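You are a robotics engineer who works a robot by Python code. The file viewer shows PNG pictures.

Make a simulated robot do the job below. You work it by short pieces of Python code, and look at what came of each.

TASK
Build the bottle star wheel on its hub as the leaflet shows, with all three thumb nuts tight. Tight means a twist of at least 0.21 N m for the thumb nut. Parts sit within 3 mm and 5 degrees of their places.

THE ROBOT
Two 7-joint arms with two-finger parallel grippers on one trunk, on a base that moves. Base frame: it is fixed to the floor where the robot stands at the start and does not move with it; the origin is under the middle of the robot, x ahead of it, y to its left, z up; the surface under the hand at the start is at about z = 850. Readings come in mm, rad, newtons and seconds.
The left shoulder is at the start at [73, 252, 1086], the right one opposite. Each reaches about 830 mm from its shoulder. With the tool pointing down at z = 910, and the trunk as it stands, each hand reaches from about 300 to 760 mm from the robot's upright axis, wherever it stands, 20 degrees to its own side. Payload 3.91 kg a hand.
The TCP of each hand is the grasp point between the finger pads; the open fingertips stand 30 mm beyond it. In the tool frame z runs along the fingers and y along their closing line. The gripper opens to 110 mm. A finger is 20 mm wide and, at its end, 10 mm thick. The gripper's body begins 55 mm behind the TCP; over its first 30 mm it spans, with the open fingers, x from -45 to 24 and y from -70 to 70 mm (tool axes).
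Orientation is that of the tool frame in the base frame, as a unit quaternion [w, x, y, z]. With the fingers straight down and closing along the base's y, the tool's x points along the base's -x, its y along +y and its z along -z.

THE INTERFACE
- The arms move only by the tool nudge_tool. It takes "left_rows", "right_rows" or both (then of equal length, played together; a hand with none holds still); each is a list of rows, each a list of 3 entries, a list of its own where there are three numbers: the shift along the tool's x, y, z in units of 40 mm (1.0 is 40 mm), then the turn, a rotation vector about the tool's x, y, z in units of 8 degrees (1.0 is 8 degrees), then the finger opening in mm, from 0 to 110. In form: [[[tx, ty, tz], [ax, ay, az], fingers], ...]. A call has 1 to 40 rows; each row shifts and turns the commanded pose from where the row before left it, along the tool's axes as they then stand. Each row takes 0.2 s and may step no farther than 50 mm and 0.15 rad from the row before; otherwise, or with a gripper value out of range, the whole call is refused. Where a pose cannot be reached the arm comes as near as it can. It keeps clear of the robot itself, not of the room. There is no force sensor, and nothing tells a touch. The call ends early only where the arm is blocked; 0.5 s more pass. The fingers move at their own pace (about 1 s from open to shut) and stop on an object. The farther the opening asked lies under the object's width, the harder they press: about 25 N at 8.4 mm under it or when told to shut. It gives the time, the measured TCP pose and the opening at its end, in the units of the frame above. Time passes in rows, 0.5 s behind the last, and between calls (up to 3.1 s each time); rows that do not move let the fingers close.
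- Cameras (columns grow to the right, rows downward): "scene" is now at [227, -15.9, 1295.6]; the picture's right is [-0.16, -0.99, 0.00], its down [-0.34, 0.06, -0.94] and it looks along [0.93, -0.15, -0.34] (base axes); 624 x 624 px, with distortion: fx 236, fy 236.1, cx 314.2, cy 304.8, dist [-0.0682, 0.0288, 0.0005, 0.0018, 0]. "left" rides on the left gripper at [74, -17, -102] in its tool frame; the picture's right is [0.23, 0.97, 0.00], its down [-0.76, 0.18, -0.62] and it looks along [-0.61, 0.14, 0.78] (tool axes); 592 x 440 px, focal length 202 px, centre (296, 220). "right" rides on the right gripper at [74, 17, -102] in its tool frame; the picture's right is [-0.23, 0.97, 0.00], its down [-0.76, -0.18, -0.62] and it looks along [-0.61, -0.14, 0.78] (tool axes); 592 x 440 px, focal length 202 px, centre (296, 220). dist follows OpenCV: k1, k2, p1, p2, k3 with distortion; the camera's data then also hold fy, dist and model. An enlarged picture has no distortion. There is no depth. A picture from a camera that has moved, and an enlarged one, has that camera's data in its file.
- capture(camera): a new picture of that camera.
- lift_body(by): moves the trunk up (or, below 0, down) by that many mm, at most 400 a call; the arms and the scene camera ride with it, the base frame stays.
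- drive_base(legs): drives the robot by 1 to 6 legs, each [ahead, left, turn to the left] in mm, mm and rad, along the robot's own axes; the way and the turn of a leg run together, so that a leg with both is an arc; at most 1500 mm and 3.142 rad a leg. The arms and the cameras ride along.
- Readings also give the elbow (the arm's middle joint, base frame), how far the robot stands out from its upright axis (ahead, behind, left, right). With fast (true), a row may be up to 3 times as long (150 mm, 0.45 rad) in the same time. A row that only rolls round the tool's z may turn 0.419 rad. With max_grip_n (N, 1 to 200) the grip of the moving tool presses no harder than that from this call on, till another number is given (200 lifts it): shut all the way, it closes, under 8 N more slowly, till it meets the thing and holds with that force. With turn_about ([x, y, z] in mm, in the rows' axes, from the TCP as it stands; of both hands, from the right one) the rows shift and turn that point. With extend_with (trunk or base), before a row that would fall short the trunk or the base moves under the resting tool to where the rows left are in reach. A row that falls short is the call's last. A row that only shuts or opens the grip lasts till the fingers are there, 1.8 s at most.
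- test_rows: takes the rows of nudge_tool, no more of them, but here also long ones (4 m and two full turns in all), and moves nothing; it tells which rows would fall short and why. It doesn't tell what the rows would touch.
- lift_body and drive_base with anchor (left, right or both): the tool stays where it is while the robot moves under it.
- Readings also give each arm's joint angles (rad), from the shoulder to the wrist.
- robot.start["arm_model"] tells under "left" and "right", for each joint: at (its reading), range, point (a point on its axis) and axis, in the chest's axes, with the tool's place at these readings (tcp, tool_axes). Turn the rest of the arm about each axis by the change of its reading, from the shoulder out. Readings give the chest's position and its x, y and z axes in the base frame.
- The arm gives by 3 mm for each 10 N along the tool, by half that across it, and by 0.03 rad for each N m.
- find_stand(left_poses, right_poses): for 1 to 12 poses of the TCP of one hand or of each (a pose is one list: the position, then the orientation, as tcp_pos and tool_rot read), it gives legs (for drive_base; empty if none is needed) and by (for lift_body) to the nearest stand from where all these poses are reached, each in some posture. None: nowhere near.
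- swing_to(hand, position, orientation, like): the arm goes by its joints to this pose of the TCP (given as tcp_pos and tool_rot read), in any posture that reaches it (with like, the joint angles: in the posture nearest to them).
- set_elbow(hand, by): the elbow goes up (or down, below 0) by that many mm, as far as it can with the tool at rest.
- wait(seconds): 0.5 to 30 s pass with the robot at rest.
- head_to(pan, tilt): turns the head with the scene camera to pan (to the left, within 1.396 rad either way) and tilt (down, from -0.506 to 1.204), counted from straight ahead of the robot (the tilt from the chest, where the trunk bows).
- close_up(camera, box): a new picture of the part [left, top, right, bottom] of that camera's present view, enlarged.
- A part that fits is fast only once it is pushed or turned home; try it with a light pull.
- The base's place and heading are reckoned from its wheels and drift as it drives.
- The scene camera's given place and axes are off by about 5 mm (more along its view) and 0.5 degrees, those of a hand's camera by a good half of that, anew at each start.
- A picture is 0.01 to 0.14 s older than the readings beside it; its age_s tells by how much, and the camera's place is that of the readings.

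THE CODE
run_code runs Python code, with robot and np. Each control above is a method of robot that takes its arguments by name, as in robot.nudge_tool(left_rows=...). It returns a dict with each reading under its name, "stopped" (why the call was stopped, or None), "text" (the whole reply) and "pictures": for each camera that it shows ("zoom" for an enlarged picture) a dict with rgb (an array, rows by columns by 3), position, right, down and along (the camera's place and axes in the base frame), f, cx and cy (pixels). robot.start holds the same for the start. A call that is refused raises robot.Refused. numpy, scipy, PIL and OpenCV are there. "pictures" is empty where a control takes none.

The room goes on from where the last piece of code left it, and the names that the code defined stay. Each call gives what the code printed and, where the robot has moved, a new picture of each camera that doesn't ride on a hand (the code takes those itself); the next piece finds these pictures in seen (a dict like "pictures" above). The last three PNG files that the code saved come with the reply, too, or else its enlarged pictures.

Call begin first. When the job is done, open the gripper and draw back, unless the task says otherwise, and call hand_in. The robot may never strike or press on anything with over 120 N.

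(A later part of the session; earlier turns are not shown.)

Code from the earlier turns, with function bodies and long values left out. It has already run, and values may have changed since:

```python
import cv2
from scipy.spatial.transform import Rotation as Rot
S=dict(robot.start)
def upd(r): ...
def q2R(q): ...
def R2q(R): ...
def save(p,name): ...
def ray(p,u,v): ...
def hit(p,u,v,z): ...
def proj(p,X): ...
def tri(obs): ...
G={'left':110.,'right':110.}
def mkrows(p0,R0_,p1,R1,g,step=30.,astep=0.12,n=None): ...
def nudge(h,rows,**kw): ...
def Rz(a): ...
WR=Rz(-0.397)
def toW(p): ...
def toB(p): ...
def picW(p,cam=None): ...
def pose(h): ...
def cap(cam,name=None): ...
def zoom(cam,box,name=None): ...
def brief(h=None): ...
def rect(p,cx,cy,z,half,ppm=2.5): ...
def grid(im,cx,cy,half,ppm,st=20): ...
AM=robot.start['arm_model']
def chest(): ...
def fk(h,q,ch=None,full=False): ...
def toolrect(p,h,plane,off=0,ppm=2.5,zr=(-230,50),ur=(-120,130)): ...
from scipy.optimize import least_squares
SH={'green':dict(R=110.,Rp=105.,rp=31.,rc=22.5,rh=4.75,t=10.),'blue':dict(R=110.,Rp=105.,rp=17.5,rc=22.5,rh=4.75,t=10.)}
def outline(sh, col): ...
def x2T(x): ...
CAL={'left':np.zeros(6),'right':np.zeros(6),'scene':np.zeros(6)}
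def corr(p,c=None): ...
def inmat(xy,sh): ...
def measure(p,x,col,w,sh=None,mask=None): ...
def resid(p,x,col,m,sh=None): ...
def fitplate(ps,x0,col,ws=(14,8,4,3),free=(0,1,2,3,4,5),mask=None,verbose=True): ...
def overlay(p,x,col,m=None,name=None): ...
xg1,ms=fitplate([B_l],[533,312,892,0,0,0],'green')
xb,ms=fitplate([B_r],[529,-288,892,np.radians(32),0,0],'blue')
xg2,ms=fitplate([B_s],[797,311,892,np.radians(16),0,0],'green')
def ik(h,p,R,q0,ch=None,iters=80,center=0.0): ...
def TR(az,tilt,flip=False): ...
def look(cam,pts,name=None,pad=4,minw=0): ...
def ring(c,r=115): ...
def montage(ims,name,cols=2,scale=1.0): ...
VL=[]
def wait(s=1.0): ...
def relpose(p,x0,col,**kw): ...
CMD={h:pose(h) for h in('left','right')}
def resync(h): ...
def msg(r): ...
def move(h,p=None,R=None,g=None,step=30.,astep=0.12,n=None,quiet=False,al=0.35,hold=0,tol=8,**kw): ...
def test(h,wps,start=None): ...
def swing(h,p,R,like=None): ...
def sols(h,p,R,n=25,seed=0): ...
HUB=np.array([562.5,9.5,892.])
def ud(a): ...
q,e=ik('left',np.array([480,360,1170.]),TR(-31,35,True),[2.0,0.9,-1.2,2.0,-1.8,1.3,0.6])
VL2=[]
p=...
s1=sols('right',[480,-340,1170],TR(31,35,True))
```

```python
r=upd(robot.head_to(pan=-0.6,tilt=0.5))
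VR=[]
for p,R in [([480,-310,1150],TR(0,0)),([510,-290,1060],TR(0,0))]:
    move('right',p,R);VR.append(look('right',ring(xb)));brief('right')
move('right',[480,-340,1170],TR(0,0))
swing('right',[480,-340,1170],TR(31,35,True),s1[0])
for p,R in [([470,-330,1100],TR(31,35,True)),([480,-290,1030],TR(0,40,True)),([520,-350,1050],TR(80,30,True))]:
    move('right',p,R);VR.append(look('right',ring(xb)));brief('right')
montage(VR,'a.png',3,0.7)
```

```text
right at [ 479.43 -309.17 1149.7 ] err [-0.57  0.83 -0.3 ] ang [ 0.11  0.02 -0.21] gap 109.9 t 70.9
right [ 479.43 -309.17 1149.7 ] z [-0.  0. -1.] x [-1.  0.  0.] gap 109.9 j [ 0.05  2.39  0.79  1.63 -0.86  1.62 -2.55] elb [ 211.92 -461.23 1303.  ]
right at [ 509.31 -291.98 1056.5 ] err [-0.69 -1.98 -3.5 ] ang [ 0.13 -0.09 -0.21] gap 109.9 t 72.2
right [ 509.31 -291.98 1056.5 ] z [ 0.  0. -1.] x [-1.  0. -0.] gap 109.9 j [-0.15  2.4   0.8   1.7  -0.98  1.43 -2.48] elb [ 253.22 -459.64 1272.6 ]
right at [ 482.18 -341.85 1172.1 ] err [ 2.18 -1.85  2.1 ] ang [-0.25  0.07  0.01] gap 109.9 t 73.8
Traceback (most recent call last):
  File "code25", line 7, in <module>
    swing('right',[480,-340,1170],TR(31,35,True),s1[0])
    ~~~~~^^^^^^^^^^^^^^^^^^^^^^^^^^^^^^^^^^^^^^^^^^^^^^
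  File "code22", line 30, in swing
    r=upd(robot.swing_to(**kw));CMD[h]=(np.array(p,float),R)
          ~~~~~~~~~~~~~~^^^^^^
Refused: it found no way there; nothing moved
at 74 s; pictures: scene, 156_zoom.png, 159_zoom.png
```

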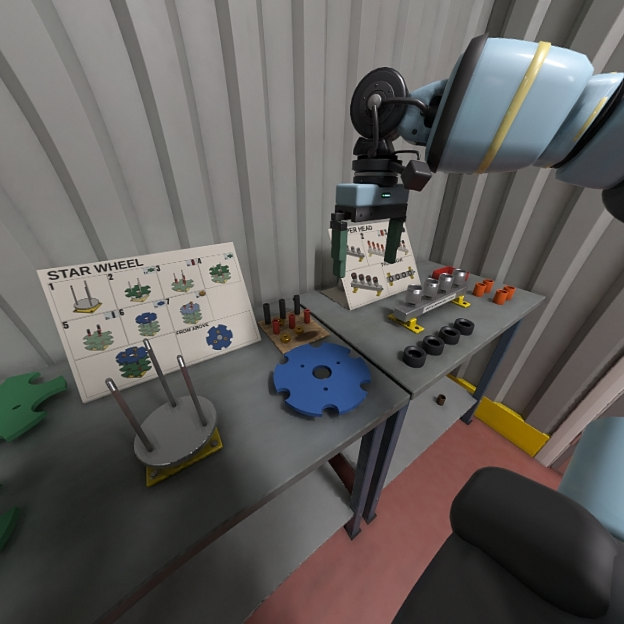

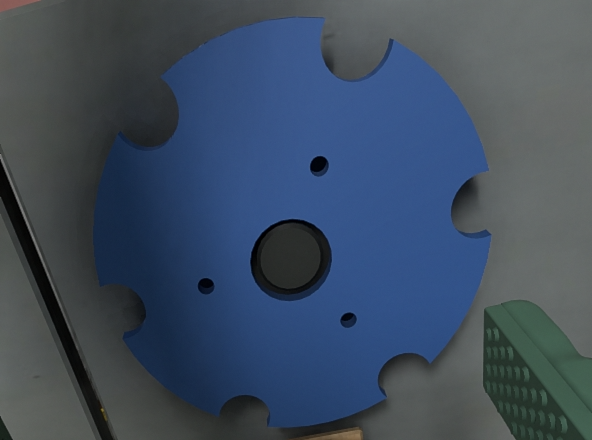

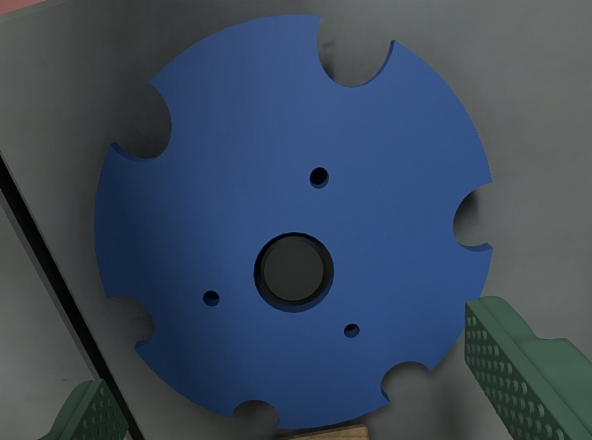

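```python
for p,R in [([530,-340,1080],TR(-70,0)),([480,-330,1100],TR(-140,0)),([470,-330,1100],TR(31,35,True)),([480,-290,1030],TR(0,40,True))]:
    move('right',p,R);VR.append(look('right',ring(xb)));brief('right')
montage(VR,'a.png',3,0.7)
```

```text
right at [ 529.87 -338.45 1079.7 ] err [-0.13  1.55 -0.3 ] ang [-0.16  0.2  -0.09] gap 109.9 t 76.5
right [ 529.87 -338.45 1079.7 ] z [-0. -0. -1.] x [-0.34  0.94 -0.  ] gap 109.9 j [-0.12  2.4   0.73  1.55 -0.95  1.49 -1.43] elb [ 247.78 -459.1  1277.7 ]
right at [ 479.74 -330.08 1100.1 ] err [-0.26 -0.08  0.1 ] ang [-0.17 -0.37 -0.01] gap 109.9 t 79.1
right [ 479.74 -330.08 1100.1 ] z [ 0.01 -0.   -1.  ] x [0.77 0.64 0.  ] gap 109.9 j [ 0.08  2.36  0.63  1.73 -0.89  1.48 -0.14] elb [ 202.01 -474.06 1298.9 ]
right at [ 471.35 -330.24 1098.7 ] err [ 1.35 -0.24 -1.3 ] ang [ 0.15 -0.07  0.19] gap 109.9 t 80.7
right [ 471.35 -330.24 1098.7 ] z [ 0.49  0.3  -0.82] x [0.7  0.42 0.58] gap 109.9 j [ 0.35  1.94  0.54  2.09 -1.18  1.06  0.15] elb [ 123.27 -555.76 1209.2 ]
right at [ 480.3  -287.45 1029.9 ] err [ 0.3   2.55 -0.1 ] ang [-0.16  0.25  0.11] gap 109.9 t 82.0
right [ 480.3  -287.45 1029.9 ] z [ 0.64 -0.   -0.77] x [0.77 0.   0.64] gap 109.9 j [ 0.19  2.2   0.48  2.35 -1.82  0.91  1.32] elb [ 167.16 -513.29 1270.1 ]
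at 82 s; pictures: scene, a.png
```

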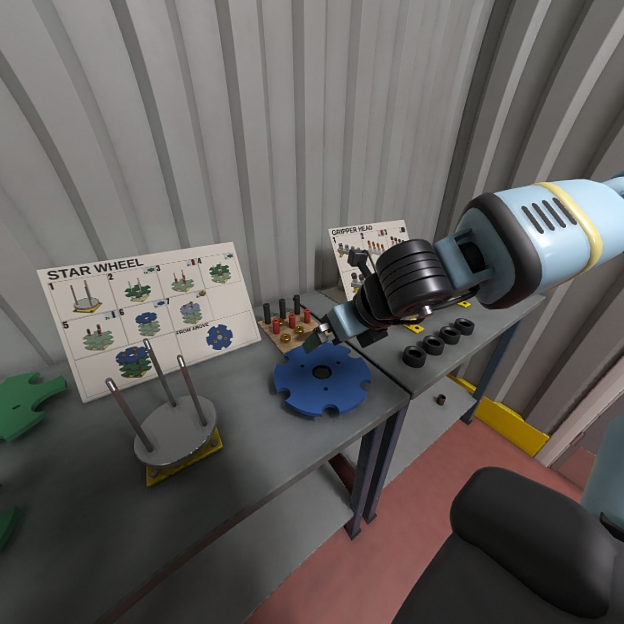

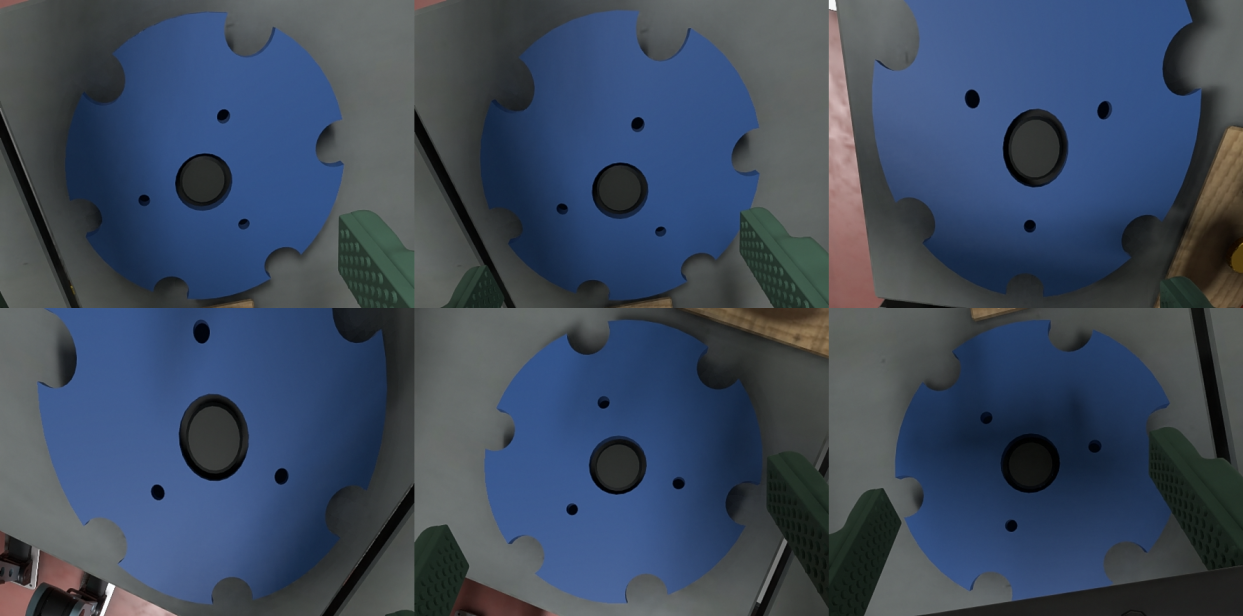

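```python
move('right',[440,-340,1150],TR(31,35,True))
move('left',[440,360,1150],TR(-31,35,True))
VS=[]
for pan,tilt in [(-0.6,0.6),(0,0.6),(0.6,0.6),(0,0.9)]:
    upd(robot.head_to(pan=pan,tilt=tilt))
    for nm,x in (('g1',xg1),('g2',xg2),('b',xb)):
        p=cap('scene');uv=proj(p,ring(x))
        if uv.min()>30 and uv.max()<590: VS.append((nm,look('scene',ring(x),pad=10)))
X0={'g1':xg1.copy(),'g2':xg2.copy(),'b':xb.copy()};COL={'g1':'green','g2':'green','b':'blue'}
views=[('g1',p) for p in VL]+[('g2',p) for p in VL2]+[('b',p) for p in VR]+VS
fits=[]
for nm,p in views:
    x,ms=fitplate([p],X0[nm],COL[nm],ws=(24,14,8,4,3));fits.append((x,ms[0]))
montage([p for n,p in VS],'a.png',4,0.5)
```

```text
right at [ 439.3  -339.66 1147.6 ] err [-0.7   0.34 -2.4 ] ang [ 0.21 -0.04 -0.02] gap 109.9 t 83.6
left at [ 439.88  360.09 1149.3 ] err [-0.12  0.09 -0.7 ] ang [ 0.02 -0.   -0.13] gap 109.9 t 84.9
plate c [538.11 314.55 888.45] yaw -1.07 tilt 0.25 -0.11 n [264] med 0.28
plate c [535.37 313.17 888.98] yaw -0.87 tilt 0.30 -0.15 n [205] med 0.29
plate c [538.4  308.53 888.57] yaw -0.83 tilt 0.20 0.07 n [195] med 0.29
plate c [540.76 307.82 888.93] yaw -0.82 tilt -0.15 0.14 n [199] med 0.32
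plate c [536.39 312.94 888.61] yaw -0.99 tilt 0.23 0.10 n [266] med 0.21
plate c [542.26 309.95 890.16] yaw -1.00 tilt -0.29 -0.17 n [266] med 0.32
plate c [541.62 309.69 891.68] yaw -1.17 tilt -0.17 -0.14 n [230] med 0.31
plate c [542.52 311.73 890.65] yaw -1.14 tilt -0.18 -0.46 n [176] med 0.30
plate c [802.85 316.09 890.45] yaw 15.68 tilt -0.20 -0.27 n [252] med 0.27
plate c [ 529.71 -289.51  892.22] yaw 32.72 tilt -0.03 -0.03 n [272] med 0.37
plate c [ 529.77 -288.87  890.65] yaw 32.73 tilt -0.16 -0.00 n [269] med 0.34
plate c [ 531.18 -288.59  890.61] yaw 32.66 tilt 0.41 -0.04 n [214] med 0.49
plate c [ 530.58 -289.98  890.96] yaw 33.41 tilt 0.03 -0.16 n [198] med 0.48
plate c [ 531.65 -289.63  890.19] yaw 32.79 tilt 0.18 -0.26 n [271] med 0.43
plate c [ 529.11 -289.04  889.03] yaw 32.77 tilt 0.24 -0.17 n [237] med 0.48
plate c [ 528.5  -292.19  888.38] yaw 33.10 tilt -0.12 -0.29 n [260] med 0.38
plate c [540.77 308.13 887.97] yaw -1.17 tilt 0.11 -0.26 n [255] med 0.28
plate c [801.39 312.66 889.21] yaw 15.75 tilt 0.05 -0.29 n [265] med 0.25
plate c [ 527.82 -292.39  887.79] yaw 32.46 tilt 0.01 -0.29 n [257] med 0.32
plate c [540.3  307.48 888.28] yaw -1.15 tilt 0.24 -0.26 n [242] med 0.27
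plate c [800.45 311.69 889.48] yaw 15.70 tilt 0.18 -0.22 n [266] med 0.27
plate c [540.58 307.33 888.4 ] yaw -1.20 tilt 0.02 -0.26 n [248] med 0.24
plate c [801.31 311.99 889.6 ] yaw 15.80 tilt -0.06 -0.29 n [264] med 0.23
plate c [ 527.7  -293.21  889.26] yaw 32.47 tilt -0.11 -0.28 n [260] med 0.34
at 90 s; pictures: scene, a.png
```

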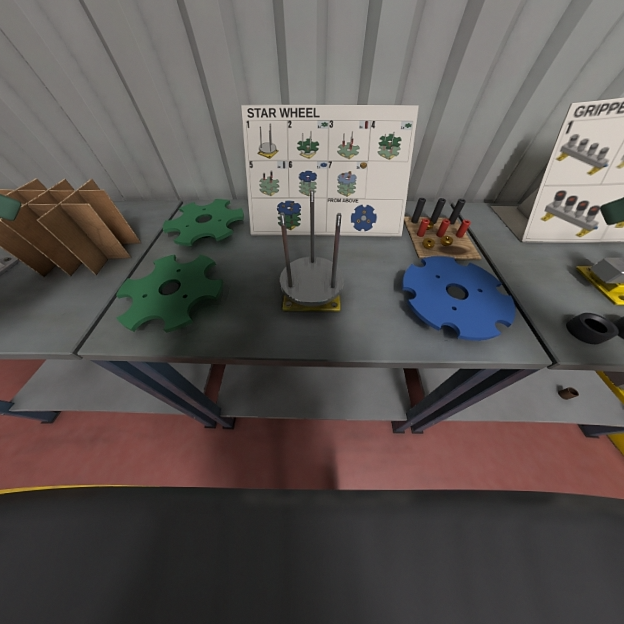

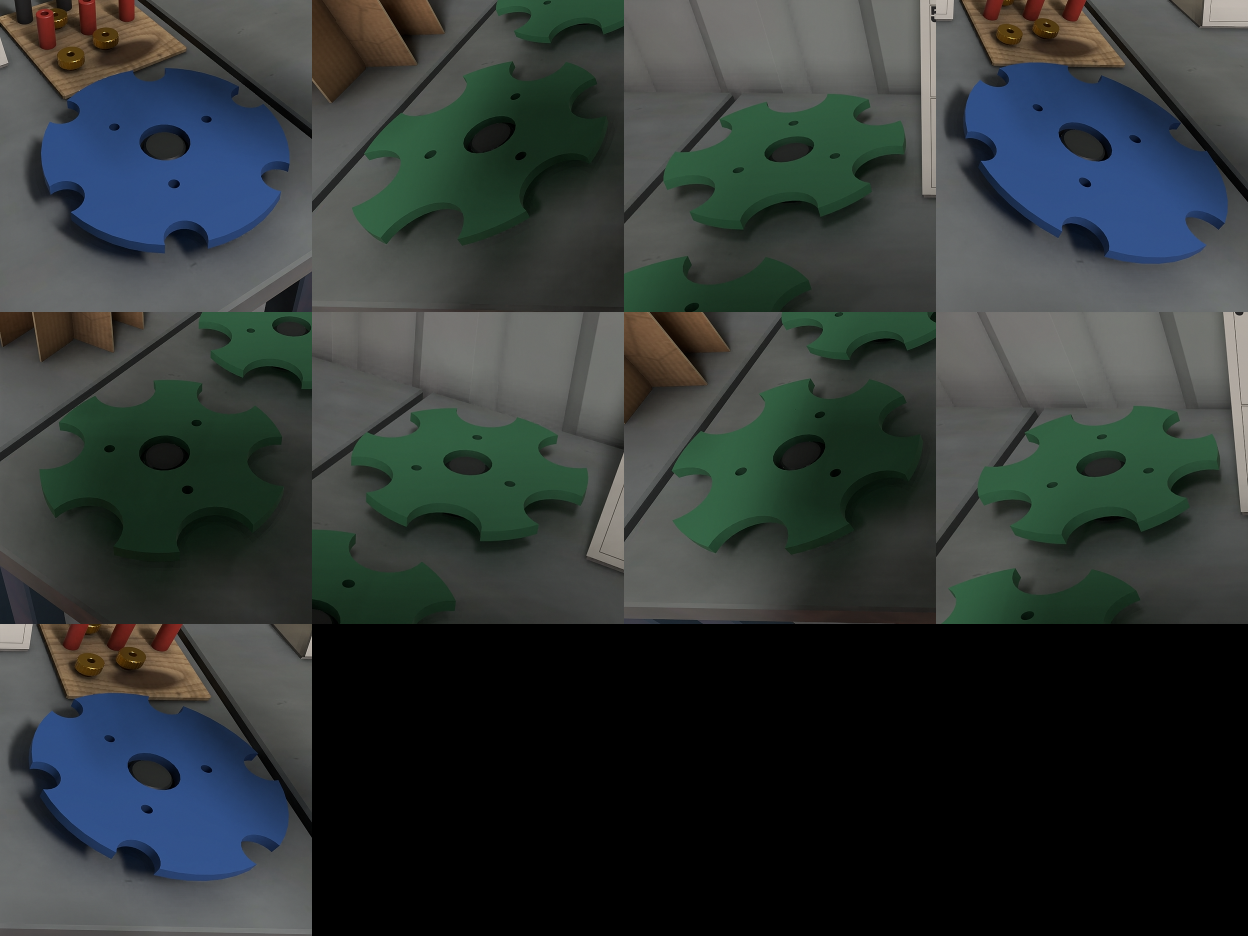

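```python
keys=['Rp','rp','rc','rh','t']
for col in('green','blue'):
    idx=[i for i,(nm,p) in enumerate(views) if COL[nm]==col]
    def f(y):
        sh=dict(SH[col]);sh.update(zip(keys,y[:5]))
        return np.concatenate([resid(views[i][1],y[5+6*k:11+6*k],col,fits[i][1],sh) for k,i in enumerate(idx)])
    y0=np.r_[[SH[col][k] for k in keys],np.concatenate([fits[i][0] for i in idx])]
    s=least_squares(f,y0,loss='cauchy',f_scale=0.4,x_scale=np.r_[np.ones(5),np.tile([1,1,1,.01,.01,.01],len(idx))],max_nfev=25)
    print(col,dict(zip(keys,s.x[:5].round(2))),np.median(np.abs(s.fun)));SH[col].update(zip(keys,s.x[:5]))
    for k,i in enumerate(idx): fits[i]=(s.x[5+6*k:11+6*k],None)
for i,(nm,p) in enumerate(views):
    x,ms=fitplate([p],fits[i][0],COL[nm],ws=(4,3),verbose=False);fits[i]=(x,ms[0])
def camM(p):
    M=np.stack([p['right'],p['down'],p['along']],1);U,_,Vt=np.linalg.svd(M);return U@Vt
cams=['left','right','scene'];nms=['g1','g2','b']
def he(y,show=False):
    out=[]
    for (nm,p),(x,m) in zip(views,fits):
        c,R=x2T(x);M=camM(p);cc=M.T@(c-p['position']);Rc=M.T@R
        q=corr(p,y[6*cams.index(p['cam']):][:6]);M2=camM(q)
        k=nms.index(nm);tgt=np.r_[y[18+3*k:20+3*k],y[27]]
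        e=q['position']+M2@cc*y[28]-tgt;er=Rot.from_matrix(M2@Rc@Rz(y[20+3*k]).T).as_rotvec()
        if show: print(nm,p['cam'],e,np.degrees(er))
        out+=[e/0.7,np.degrees(er)/0.15]
    out.append(y[:18]/np.tile([4,4,4,.01,.01,.01],3))
    return np.concatenate(out)
y0=np.r_[np.zeros(18),540,311,-0.02,801,312,0.27,530,-290,0.57,890,1]
s=least_squares(he,y0);he(s.x,True);y=s.x
for i,c in enumerate(cams): print(c,y[6*i:6*i+3],np.degrees(y[6*i+3:6*i+6]))
print(y[18:],y[28]*1000)
```

```text
green {'Rp': np.float64(105.15), 'rp': np.float64(31.42), 'rc': np.float64(22.7), 'rh': np.float64(4.65), 't': np.float64(9.94)} 0.1041356547470948
blue {'Rp': np.float64(105.2), 'rp': np.float64(16.92), 'rc': np.float64(22.72), 'rh': np.float64(4.67), 't': np.float64(9.88)} 0.10388634716139364
g1 left [ 0.09 -0.56  0.02] [ 0.21 -0.02 -0.02]
g1 left [-0.86  0.82  0.25] [ 0.02 -0.14 -0.02]
g1 left [ 1.26 -0.15 -0.08] [ 0.15 -0.08 -0.02]
g1 left [-0.22 -0.07  0.27] [-0.06 -0.07 -0.  ]
g1 left [0.25 0.8  0.18] [-0.01  0.17 -0.02]
g1 left [ 0.28  0.55 -0.43] [0.05 0.07 0.02]
g1 left [ 0.09 -0.4   0.48] [-0.02  0.02  0.02]
g1 left [ 0.12 -0.    0.24] [0.07 0.04 0.06]
g2 left [ 0.3   0.01 -0.38] [-0.06 -0.04 -0.05]
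b right [-0.46 -0.17  1.72] [ 0.04 -0.08 -0.  ]
b right [-0.65  0.32  0.18] [-0.07 -0.03  0.03]
b right [ 0.14  0.45 -0.3 ] [ 0.09  0.01 -0.04]
b right [-0.93 -0.51 -0.03] [-0.03  0.01  0.05]
b right [ 1.34  0.25 -0.29] [ 0.06 -0.08 -0.01]
b right [-0.7   0.68 -1.28] [ 0.07  0.08 -0.  ]
b scene [ 0.76 -0.45 -0.2 ] [-0.02 -0.01 -0.01]
g1 scene [-0.2  -0.24 -0.15] [ 0.02  0.   -0.  ]
g2 scene [ 0.12  0.12 -0.05] [-0.   -0.02  0.01]
b scene [-0.   -0.31 -0.22] [-0.01 -0.04 -0.01]
g1 scene [-1.07 -0.52 -0.02] [ 0.01 -0.03 -0.02]
g2 scene [-1.24 -0.47  0.34] [-0.   -0.02  0.01]
g1 scene [ 0.26 -0.23 -0.03] [ 0.03 -0.    0.01]
g2 scene [ 0.82  0.34 -0.06] [ 0.   -0.03  0.02]
b scene [ 0.51 -0.27 -0.16] [-0.02 -0.02 -0.01]
left [-0.5   2.15  2.08] [-0.08 -0.1  -0.26]
right [-0.67 -1.51  1.33] [-0.15  0.14 -0.08]
scene [-1.41 -3.24  0.93] [-0.27 -0.28 -0.25]
[ 539.89  311.55   -0.01  800.08  317.3     0.28  530.9  -289.46    0.58  888.47    1.  ] 1000.9994677356046
at 90 s; pictures: none, as the robot has not moved
```

```python
for i,c in enumerate(cams): CAL[c]=y[6*i:6*i+6].copy()
PL={nm:np.r_[y[18+3*k:20+3*k],y[27],y[20+3*k],0,0] for k,nm in enumerate(nms)}
def look(cam,pts,name=None,pad=4,minw=0):
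    p=cap(cam);uv=proj(corr(p),pts);H,W=p['rgb'].shape[:2]
    lo=uv.min(0)-pad;hi=uv.max(0)+pad
    c=(lo+hi)/2;hw=np.maximum((hi-lo)/2,[minw/2,minw/2*H/W])
    box=[max(0,c[0]-hw[0]),max(0,c[1]-hw[1]),min(W,c[0]+hw[0]),min(H,c[1]+hw[1])]
    return corr(zoom(cam,box,name))
upd(robot.head_to(pan=0,tilt=0.65))
move('right',[470,-330,1120],TR(31,35,True))
r=upd(robot.set_elbow(hand='right',by=-120));brief('right')
test('right',[([510,-100,1130],TR(50,45,True))])
test('left',[([510,120,1130],TR(-50,45,True))])
```

```text
right at [ 469.53 -332.63 1119.9 ] err [-0.47 -2.63 -0.1 ] ang [ 0.11 -0.08 -0.06] gap 109.9 t 92.2
right [ 470.27 -332.85 1121.2 ] z [ 0.5   0.3  -0.82] x [0.7  0.42 0.58] gap 109.9 j [-0.92  1.84  2.1   2.05 -1.39  1.52  0.26] elb [ 183.53 -566.28 1110.9 ]
3 every row is in reach
3 every row is in reach
at 95 s; pictures: scene
```

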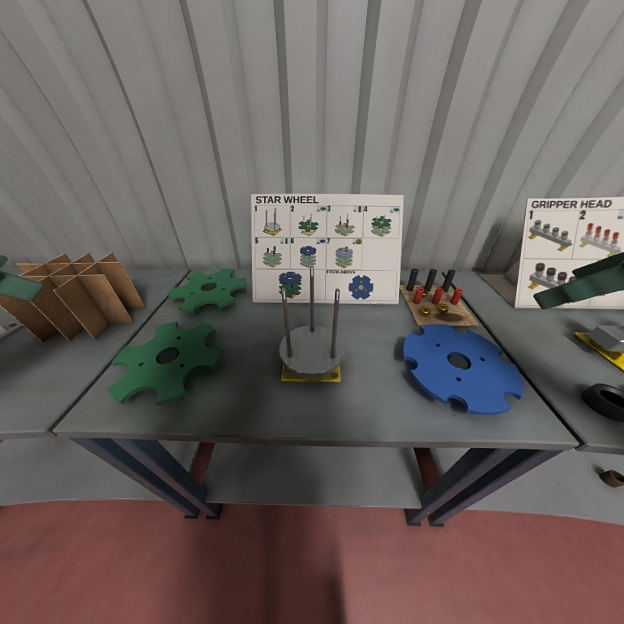

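```python
p,R=CMD['right']
try: swing('right',p,R,[2.22,1.30,-1.04,2.05,-1.39,1.52,0.26])
except robot.Refused as e: print(e)
move('right',[510,-100,1130],TR(50,45,True));move('left',[510,120,1130],TR(-50,45,True));brief()
TIP=np.array([[612.6,8.8,1053],[538.8,53.2,1053],[536.4,-33.5,1053]])
HT={}
for cam in('left','right','scene'):
    HT[cam]=[look(cam,t[None],minw=60) for t in TIP]
def crop(p,X,half=60,sc=3):
    u,v=proj(p,X)[0];u0,v0=int(round(u))-half,int(round(v))-half
    im=cv2.copyMakeBorder(p['rgb'],400,400,400,400,cv2.BORDER_CONSTANT)[v0+400:v0+400+2*half,u0+400:u0+400+2*half]
    return cv2.resize(im,None,fx=sc,fy=sc,interpolation=cv2.INTER_CUBIC),(u0,v0,sc)
CR={cam:[crop(p,t) for p,t in zip(HT[cam],TIP)] for cam in HT}
montage([c[0] for cam in HT for c in CR[cam]],'a.png',3)
print([p['f'] for cam in HT for p in HT[cam]])
```

```text
right [ 469.93 -331.26 1119.7 ] z [ 0.49  0.3  -0.82] x [0.7  0.42 0.57] gap 109.9 j [-0.88  1.85  2.08  2.04 -1.38  1.53  0.27] elb [ 186.09 -564.88 1106.3 ]
right at [ 510.28 -100.08 1131.6 ] err [ 0.28 -0.08  1.6 ] ang [-0.16  0.06 -0.14] gap 109.9 t 104.7
left at [ 512.82  118.61 1130.3 ] err [ 2.82 -1.39  0.3 ] ang [0.16 0.4  0.16] gap 109.9 t 106.9
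left [ 512.82  118.61 1130.3 ] z [ 0.45 -0.54 -0.71] x [ 0.46 -0.54  0.7 ] gap 109.9 j [ 2.48  0.86 -1.44  1.99 -1.44  1.09  0.37] elb [ 296.12  485.99 1174.7 ]
right [ 511.31 -101.49 1132.8 ] z [ 0.46  0.54 -0.71] x [0.46 0.54 0.71] gap 109.9 j [-0.79  2.34  1.86  2.   -1.52  1.19  0.42] elb [ 314.42 -471.39 1153.9 ]
[1992.8, 1974.9, 1974.9, 1992.8, 1974.9, 1974.9, 2436.0, 2432.4, 2443.3]
at 107 s; pictures: scene, a.png
```

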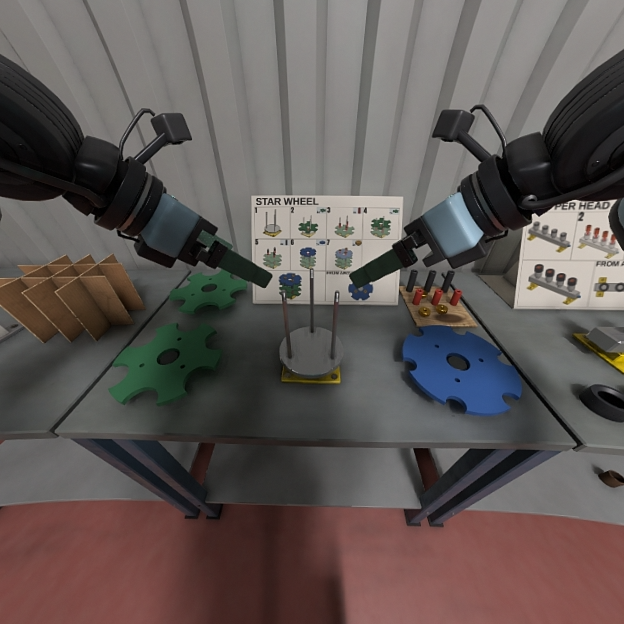

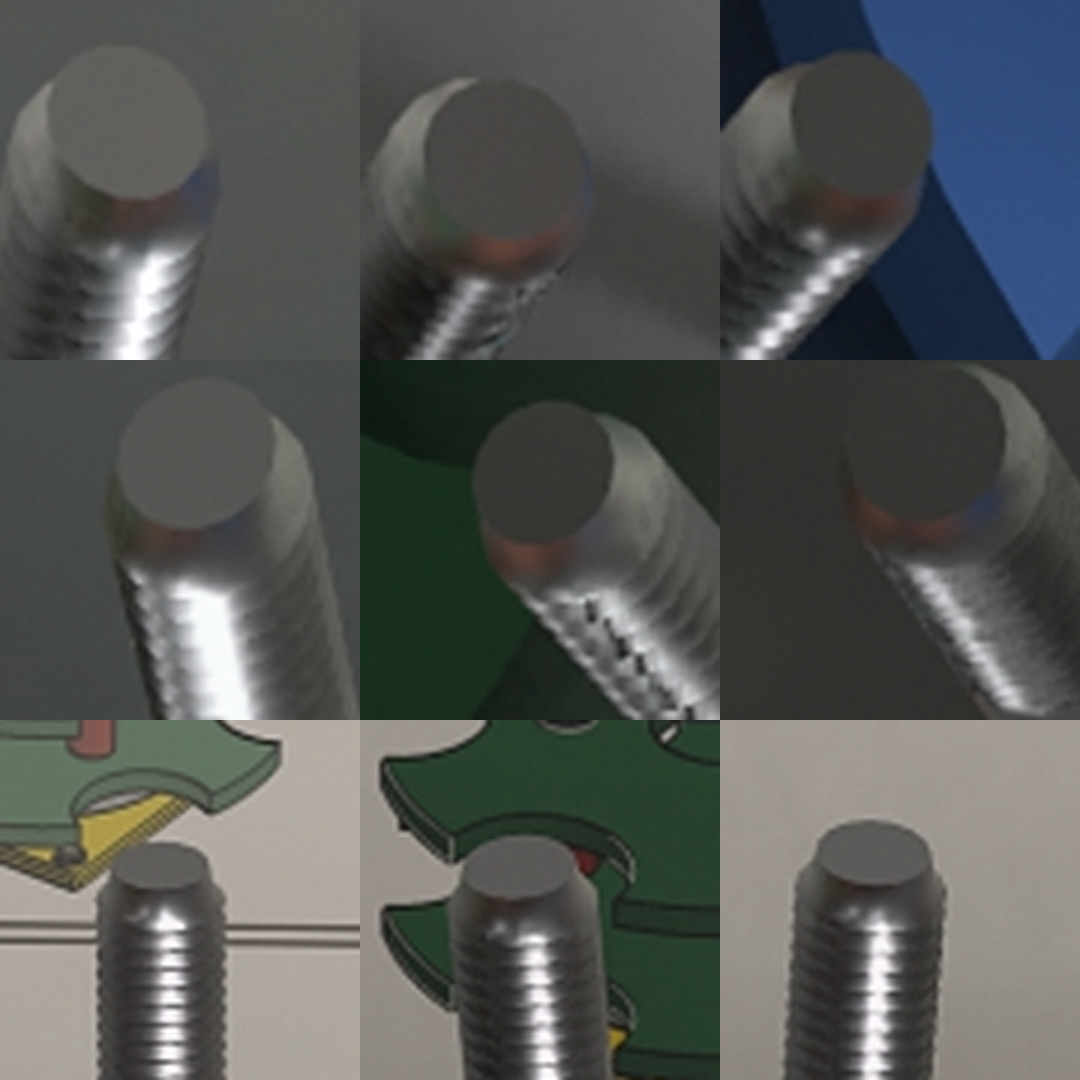

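```python
clk={'left':[(128,122),(503,159),(862,125)],'right':[(196,453),(544,472),(925,444)],'scene':[(161,866),(519,866),(875,852)]}
def uncrop(cr,u,v,cell=360):
    u0,v0,sc=cr;return u0+(u%cell)/sc,v0+(v%cell)/sc
OB={cam:[(HT[cam][k],*uncrop(CR[cam][k][1],*clk[cam][k])) for k in range(3)] for cam in clk}
T=[]
for k in range(3):
    X,e=tri([OB[c][k] for c in OB]);T.append(X);print(X,np.round(e,2),[hit(*OB[c][k],X[2])[:2] for c in OB])
T=np.array(T);print(T.mean(0),[np.linalg.norm(T[i]-T[i-1]) for i in range(3)])
c=T.mean(0);print([np.degrees(np.arctan2(*(t-c)[1::-1])) for t in T])
hp=np.array([[520,-50,850],[520,70,850],[620,70,890],[620,-50,890]])
H_l=look('left',hp,'a.png',pad=15);H_r=look('right',hp,'b.png',pad=15);H_s=look('scene',hp,'c.png',pad=15)
```

```text
[ 614.9     9.82 1054.06] [0.12 0.13 0.14] [array([614.82,   9.72]), array([615.04,   9.82]), array([614.75,   9.94])]
[ 540.49   54.24 1053.88] [0.39 0.37 0.12] [array([540.09,  54.25]), array([540.84,  54.16]), array([540.6 ,  54.36])]
[ 539.11  -32.44 1054.27] [0.33 0.35 0.18] [array([538.81, -32.59]), array([539.47, -32.48]), array([538.96, -32.27])]
[ 564.83   10.54 1054.07] [np.float64(86.76873626607602), np.float64(86.66401117665035), np.float64(86.69566834219343)]
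[np.float64(-0.8258192746603236), np.float64(119.1224202225447), np.float64(-120.8938532477323)]
at 107 s; pictures: a.png, b.png, c.png
```

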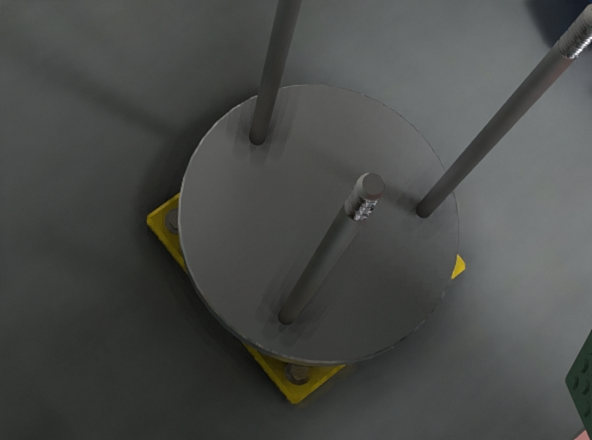

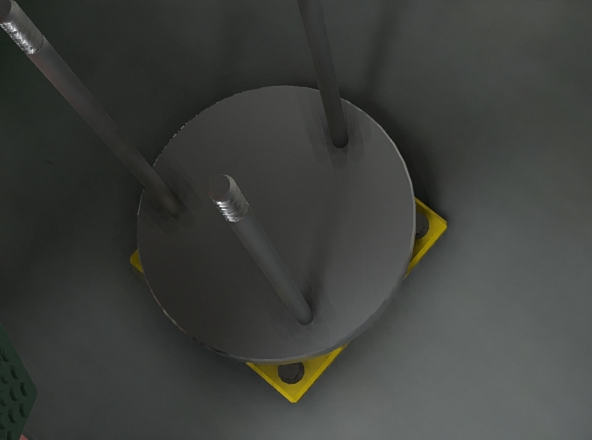

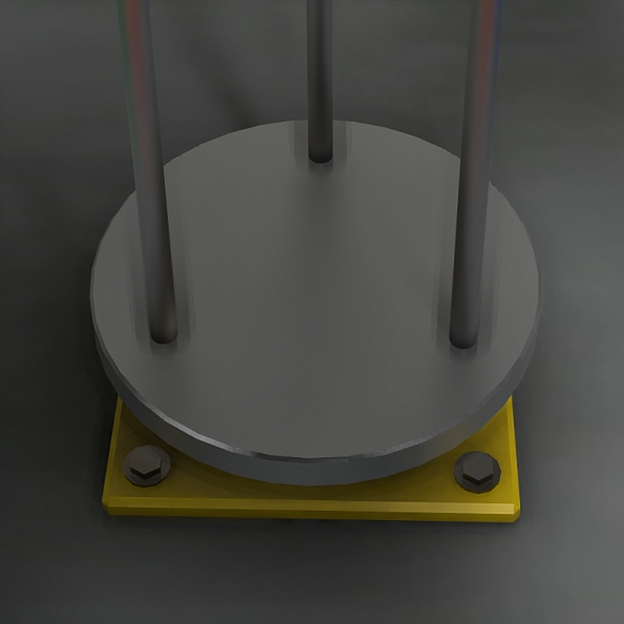

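```python
HC=np.array([564.83,10.54]);HYAW=np.radians(-0.86);ZT=1054.1
TIP=np.array([[*(HC+50*ud(np.degrees(HYAW)+120*k)[:2]),ZT] for k in range(3)])
for k,(u,v) in enumerate([(320,163),(163,344),(463,349)]):
    o,d=ray(H_s,u,v);s=(np.linalg.norm(TIP[k,:2]-o[:2])-4)/np.linalg.norm(d[:2]);print(o+s*d)
print([np.linalg.norm(hit(H_s,u,v,893)[:2]-HC) for u,v in[(91,290),(541,290),(320,120)]])
print(tri([(H_s,104,511),(H_l,294,403)]),tri([(H_s,519,518),(H_r,294,403)]))
move('right',[470,-260,1130],TR(45,40,True))
def toothgrip(x,a,tilt=35,d=11):
    a=a+np.degrees(x[3]);R=TR(a-180,tilt,True)
    c=x[:3]+91.0*ud(a)-[0,0,5]
    return c-d*R[:,2],R
gp,gR=toothgrip(PL['g1'],150)
move('left',[470,340,1110],gR,g=68)
test('left',[(gp-60*gR[:,2]+[0,0,30],gR),(gp,gR)])
move('left',gp-60*gR[:,2]+[0,0,30],gR);move('left',gp-45*gR[:,2],gR);brief('left')
p=corr(cap('left','a.png'));x,ms=fitplate([look('left',ring(PL['g1']))],PL['g1'],'green')
look('scene',ring(PL['g1'],150),'b.png',pad=25)
```

```text
[610.82  10.08 891.37]
[536.41  54.35 891.25]
[535.19 -32.05 891.19]
[np.float64(67.43247804947397), np.float64(67.3748953534426), np.float64(64.63189391150247)]
(array([506.12,  70.6 , 854.62]), [0.3571551499838517, 0.3571551499838507]) (array([504.73, -47.85, 854.35]), [0.3299288514498309, 0.3299288514497473])
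right at [ 469.29 -263.   1132.4 ] err [-0.71 -3.    2.4 ] ang [0.24 0.24 0.08] gap 109.9 t 108.5
left at [ 468.74  339.87 1110.7 ] err [-1.26 -0.13  0.7 ] ang [0.03 0.07 0.13] gap 68.2 t 110.5
3 every row is in reach
left at [424.91 379.51 971.1 ] err [-1.89  0.43 -0.53] ang [ 0.03 -0.04  0.15] gap 68.2 t 112.1
left at [435.98 374.83 931.7 ] err [1.8  0.16 2.36] ang [0.18 0.06 0.07] gap 68.2 t 112.9
left [435.98 374.83 931.7 ] z [ 0.49 -0.29 -0.82] x [ 0.7  -0.42  0.57] gap 68.2 j [ 2.11  1.65 -1.56  2.29 -1.64  0.97  0.12] elb [  76.67  589.92 1083.8 ]
plate c [540.34 312.12 889.15] yaw -0.77 tilt -0.04 0.02 n [178] med 0.16
at 113 s; pictures: scene, a.png, b.png
```

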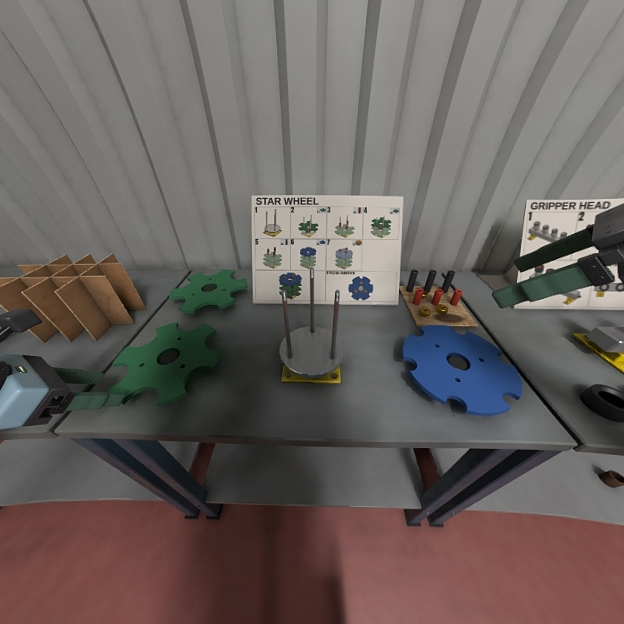

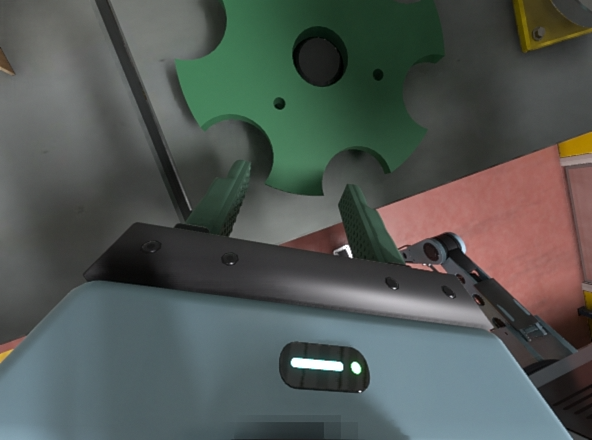

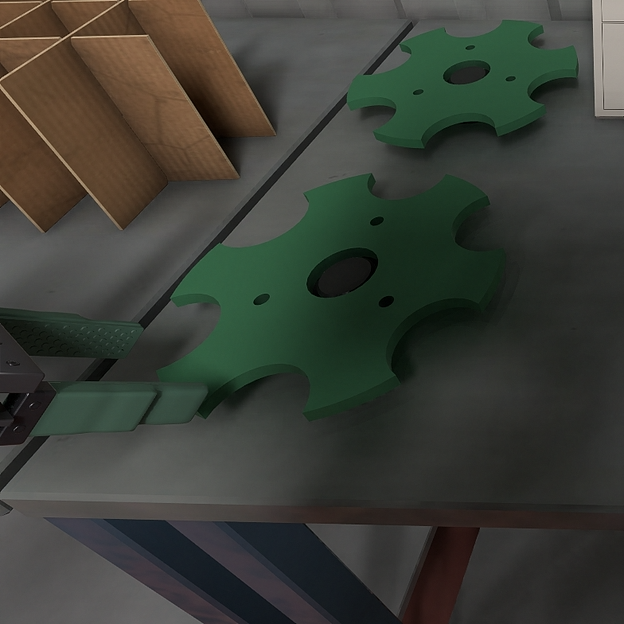

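```python
move('left',gp-15*gR[:,2],gR,step=10);move('left',gp,gR,step=5)
cap('left','a.png')
move('left',g=0,al=0,hold=3)
x,ms=fitplate([look('left',ring(PL['g1']),'b.png')],PL['g1'],'green')
x,ms=fitplate([look('scene',ring(PL['g1'],130),'c.png',pad=10)],PL['g1'],'green')
```

```text
left at [449.63 365.8  904.6 ] err [ 0.68 -0.04 -0.16] ang [0.18 0.06 0.07] gap 68.2 t 114.1
left at [455.42 362.59 890.6 ] err [-0.92  1.16 -1.88] ang [0.18 0.06 0.07] gap 68.2 t 115.2
left at [455.66 362.8  890.5 ] err [-0.36  0.96 -1.32] ang [ 0.04  0.01 -0.13] gap 50.2 t 116.3
plate c [540.21 311.07 887.86] yaw -1.41 tilt -0.02 -0.03 n [162] med 0.16
plate c [539.21 310.65 888.86] yaw -1.39 tilt 0.01 0.01 n [234] med 0.11
at 116 s; pictures: scene, a.png, b.png, c.png
```

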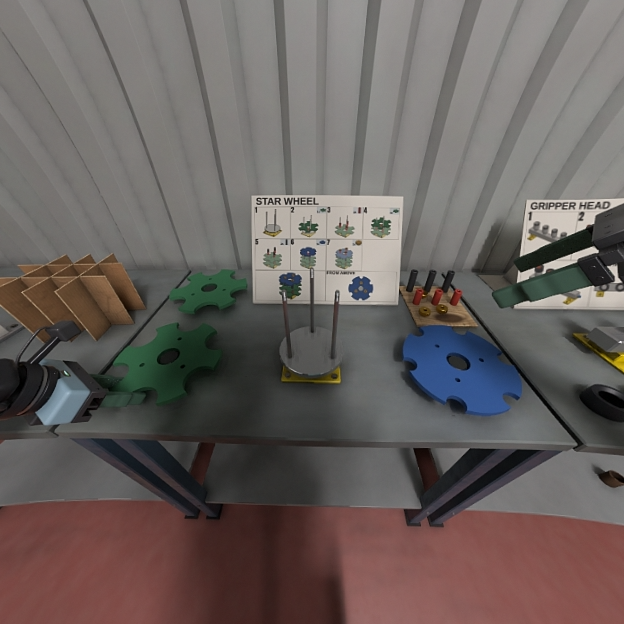

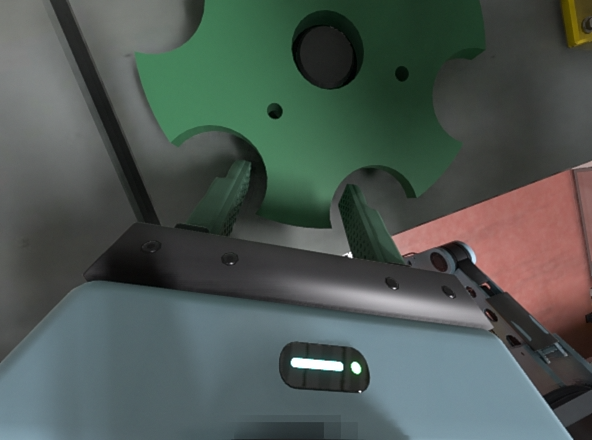

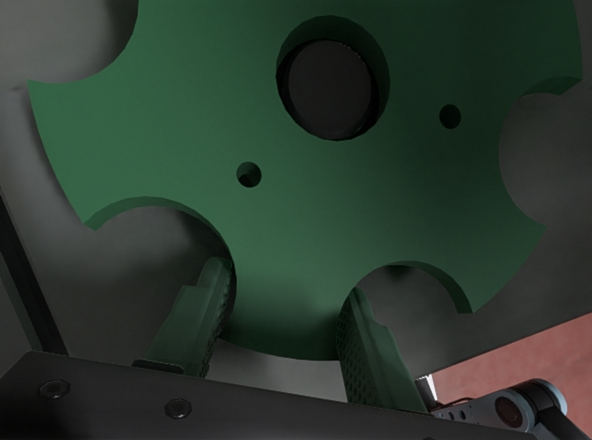

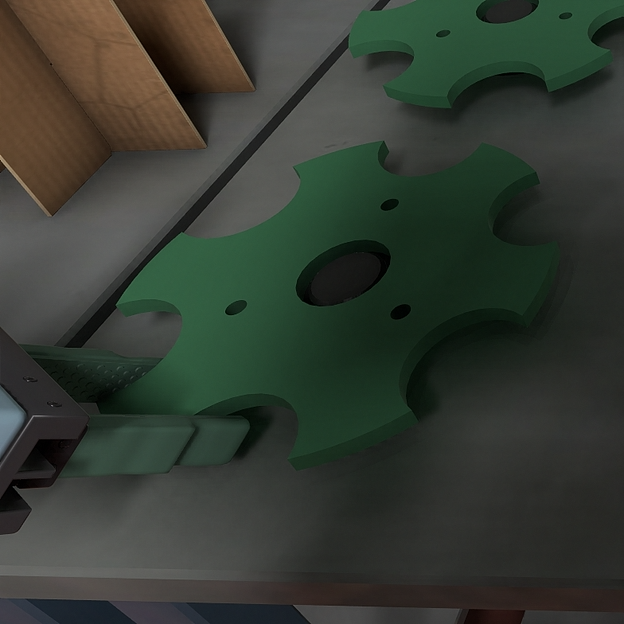

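```python
def T2x(c,R):
    n=R[:,2];ax=np.cross([0,0,1],n);s=np.linalg.norm(ax);rv=ax/s*np.arcsin(min(1,s)) if s>1e-9 else np.zeros(3)
    Z=Rot.from_rotvec(rv).as_matrix().T@R
    return np.r_[c,np.arctan2(Z[1,0],Z[0,0]),rv[:2]]
def inhand(h,x):
    P,R=pose(h);c,Rp=x2T(x);return R.T@(c-P),R.T@Rp
def fromhand(h,ih,ps=None):
    P,R=ps or pose(h);return T2x(P+R@ih[0],R@ih[1])
IH=inhand('left',x)
def track(h,col,cam='scene',name=None,ws=(24,14,8,4,3),verbose=True):
    global IH
    x0=fromhand(h,IH);p=look(cam,ring(x0,125),name,pad=6)
    x,ms=fitplate([p],x0,col,ws=ws,verbose=verbose)
    ih=inhand(h,x)
    if verbose: print('   in-hand change',ih[0]-IH[0],np.degrees(Rot.from_matrix(ih[1]@IH[1].T).as_rotvec()),'gap',S[h+'_finger_gap'])
    IH=ih;return x,p
for dz in (4,4,6):
    move('left',CMD['left'][0]+[0,0,dz],al=0,step=2);x,p=track('left','green')
wait(3);x,p=track('left','green',name='a.png')
```

```text
left at [455.38 361.92 895.5 ] err [-0.64  0.08 -0.32] ang [ 0.05  0.23 -0.17] gap 50.5 t 117.0
plate c [539.13 310.89 889.68] yaw -1.32 tilt 0.60 1.04 n [234] med 0.11
   in-hand change [-2.52 -1.13  2.93] [ 0.11 -0.99 -0.04] gap 50.5
left at [455.36 360.94 901.9 ] err [-0.66 -0.9   2.08] ang [ 0.06  0.26 -0.12] gap 50.5 t 117.9
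plate c [539.35 311.02 891.06] yaw -0.98 tilt 1.54 2.91 n [235] med 0.09
   in-hand change [-3.14 -1.    3.88] [ 0.06 -2.07 -0.31] gap 50.5
left at [456.8  361.11 905.  ] err [ 0.78 -0.73 -0.82] ang [ 0.06  0.26 -0.12] gap 50.5 t 118.9
plate c [540.42 310.94 896.1 ] yaw -0.93 tilt 1.50 2.98 n [230] med 0.10
   in-hand change [ 0.95  0.42 -1.71] [-0.03 -0.03 -0.08] gap 50.5
plate c [540.47 311.13 896.21] yaw -0.93 tilt 1.50 3.05 n [229] med 0.10
   in-hand change [-0.02 -0.06 -0.02] [-0.03 -0.07 -0.01] gap 50.5
at 122 s; pictures: scene, a.png
```

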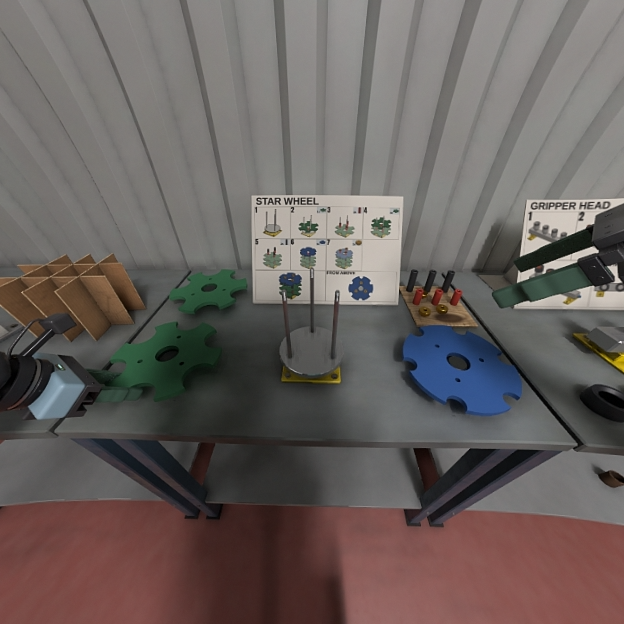

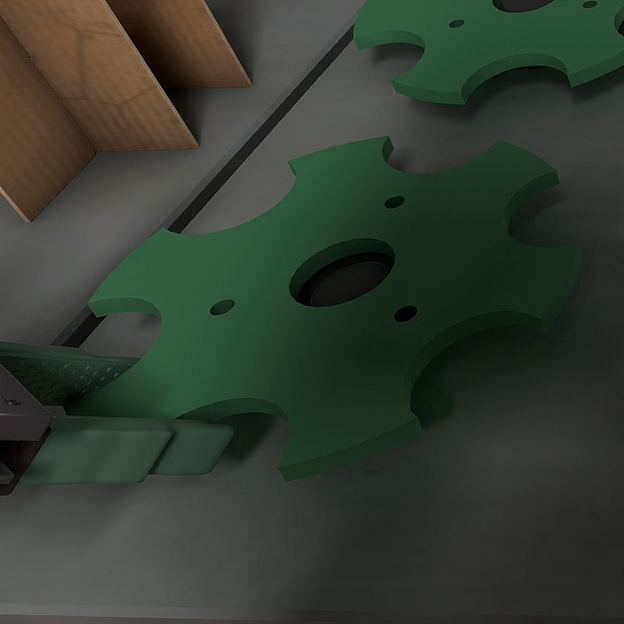

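```python
def mkrows(p0,R0_,p1,R1,g,step=30.,astep=0.12,n=None):
    rv=Rot.from_matrix(R0_.T@R1).as_rotvec()
    if n is None: n=int(max(1,np.ceil(np.linalg.norm(p1-p0)/step),np.ceil(np.linalg.norm(rv)/astep)))
    w=np.ones(n) if n<4 else np.r_[0.33,0.67,np.ones(n-2),0.67,0.33]
    w=w/w.sum();rows=[];Rc=R0_.copy()
    for f in w:
        t=Rc.T@((p1-p0)*f)
        rows.append([[float(x) for x in t/40],[float(x) for x in np.degrees(rv*f)/8],float(g)])
        Rc=Rc@Rot.from_rotvec(rv*f).as_matrix()
    return rows
def handfor(ih,xt):
    c,Rp=x2T(xt);R=Rp@ih[1].T;return c-R@ih[0],R
move('left',CMD['left'][0]+[0,0,20],step=6);x,p=track('left','green')
move('left',*handfor(IH,[545,300,960,HYAW,0,0]),step=12,astep=0.02);x,p=track('left','green')
test('left',[handfor(IH,[560,290,1090,HYAW,0,0]),handfor(IH,[*HC,1090,HYAW,0,0]),handfor(IH,[*HC,901,HYAW,0,0])])
move('left',*handfor(IH,[560,290,1090,HYAW,0,0]),step=14);x,p=track('left','green',name='a.png');brief()
```

```text
left at [456.3  362.31 924.1 ] err [ 0.28  0.47 -1.72] ang [ 0.06  0.26 -0.12] gap 50.5 t 123.4
plate c [539.97 311.42 915.77] yaw -0.92 tilt 1.51 3.04 n [241] med 0.10
   in-hand change [ 0.69  0.65 -0.21] [ 0.02  0.   -0.  ] gap 50.5
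left at [462.32 351.06 962.7 ] err [1.33 0.12 0.17] ang [-0.17 -0.1  -0.07] gap 50.5 t 125.0
plate c [546.04 300.43 960.2 ] yaw -0.93 tilt -0.05 -0.04 n [220] med 0.10
   in-hand change [-0.5  -0.24 -0.04] [ 0.06 -0.12  0.04] gap 50.5
7 every row is in reach
left at [ 476.02  341.41 1092.  ] err [-0.21  0.88 -0.6 ] ang [-0.04  0.07 -0.08] gap 50.5 t 127.8
plate c [ 560.26  289.98 1088.77] yaw -0.95 tilt -0.08 0.01 n [232] med 0.09
   in-hand change [0.33 0.39 0.97] [-0.01  0.08 -0.  ] gap 50.5
left [ 476.02  341.41 1092.  ] z [ 0.53 -0.32 -0.79] x [ 0.67 -0.41  0.62] gap 50.5 j [ 2.28  1.4  -1.25  2.11 -1.43  1.32  0.22] elb [ 156.44  575.77 1113.2 ]
right [ 469.45 -262.61 1132.  ] z [ 0.45  0.46 -0.77] x [0.54 0.54 0.64] gap 109.9 j [-0.85  1.92  1.98  2.08 -1.31  1.35  0.16] elb [ 209.13 -552.08 1127.  ]
at 128 s; pictures: scene, a.png
```

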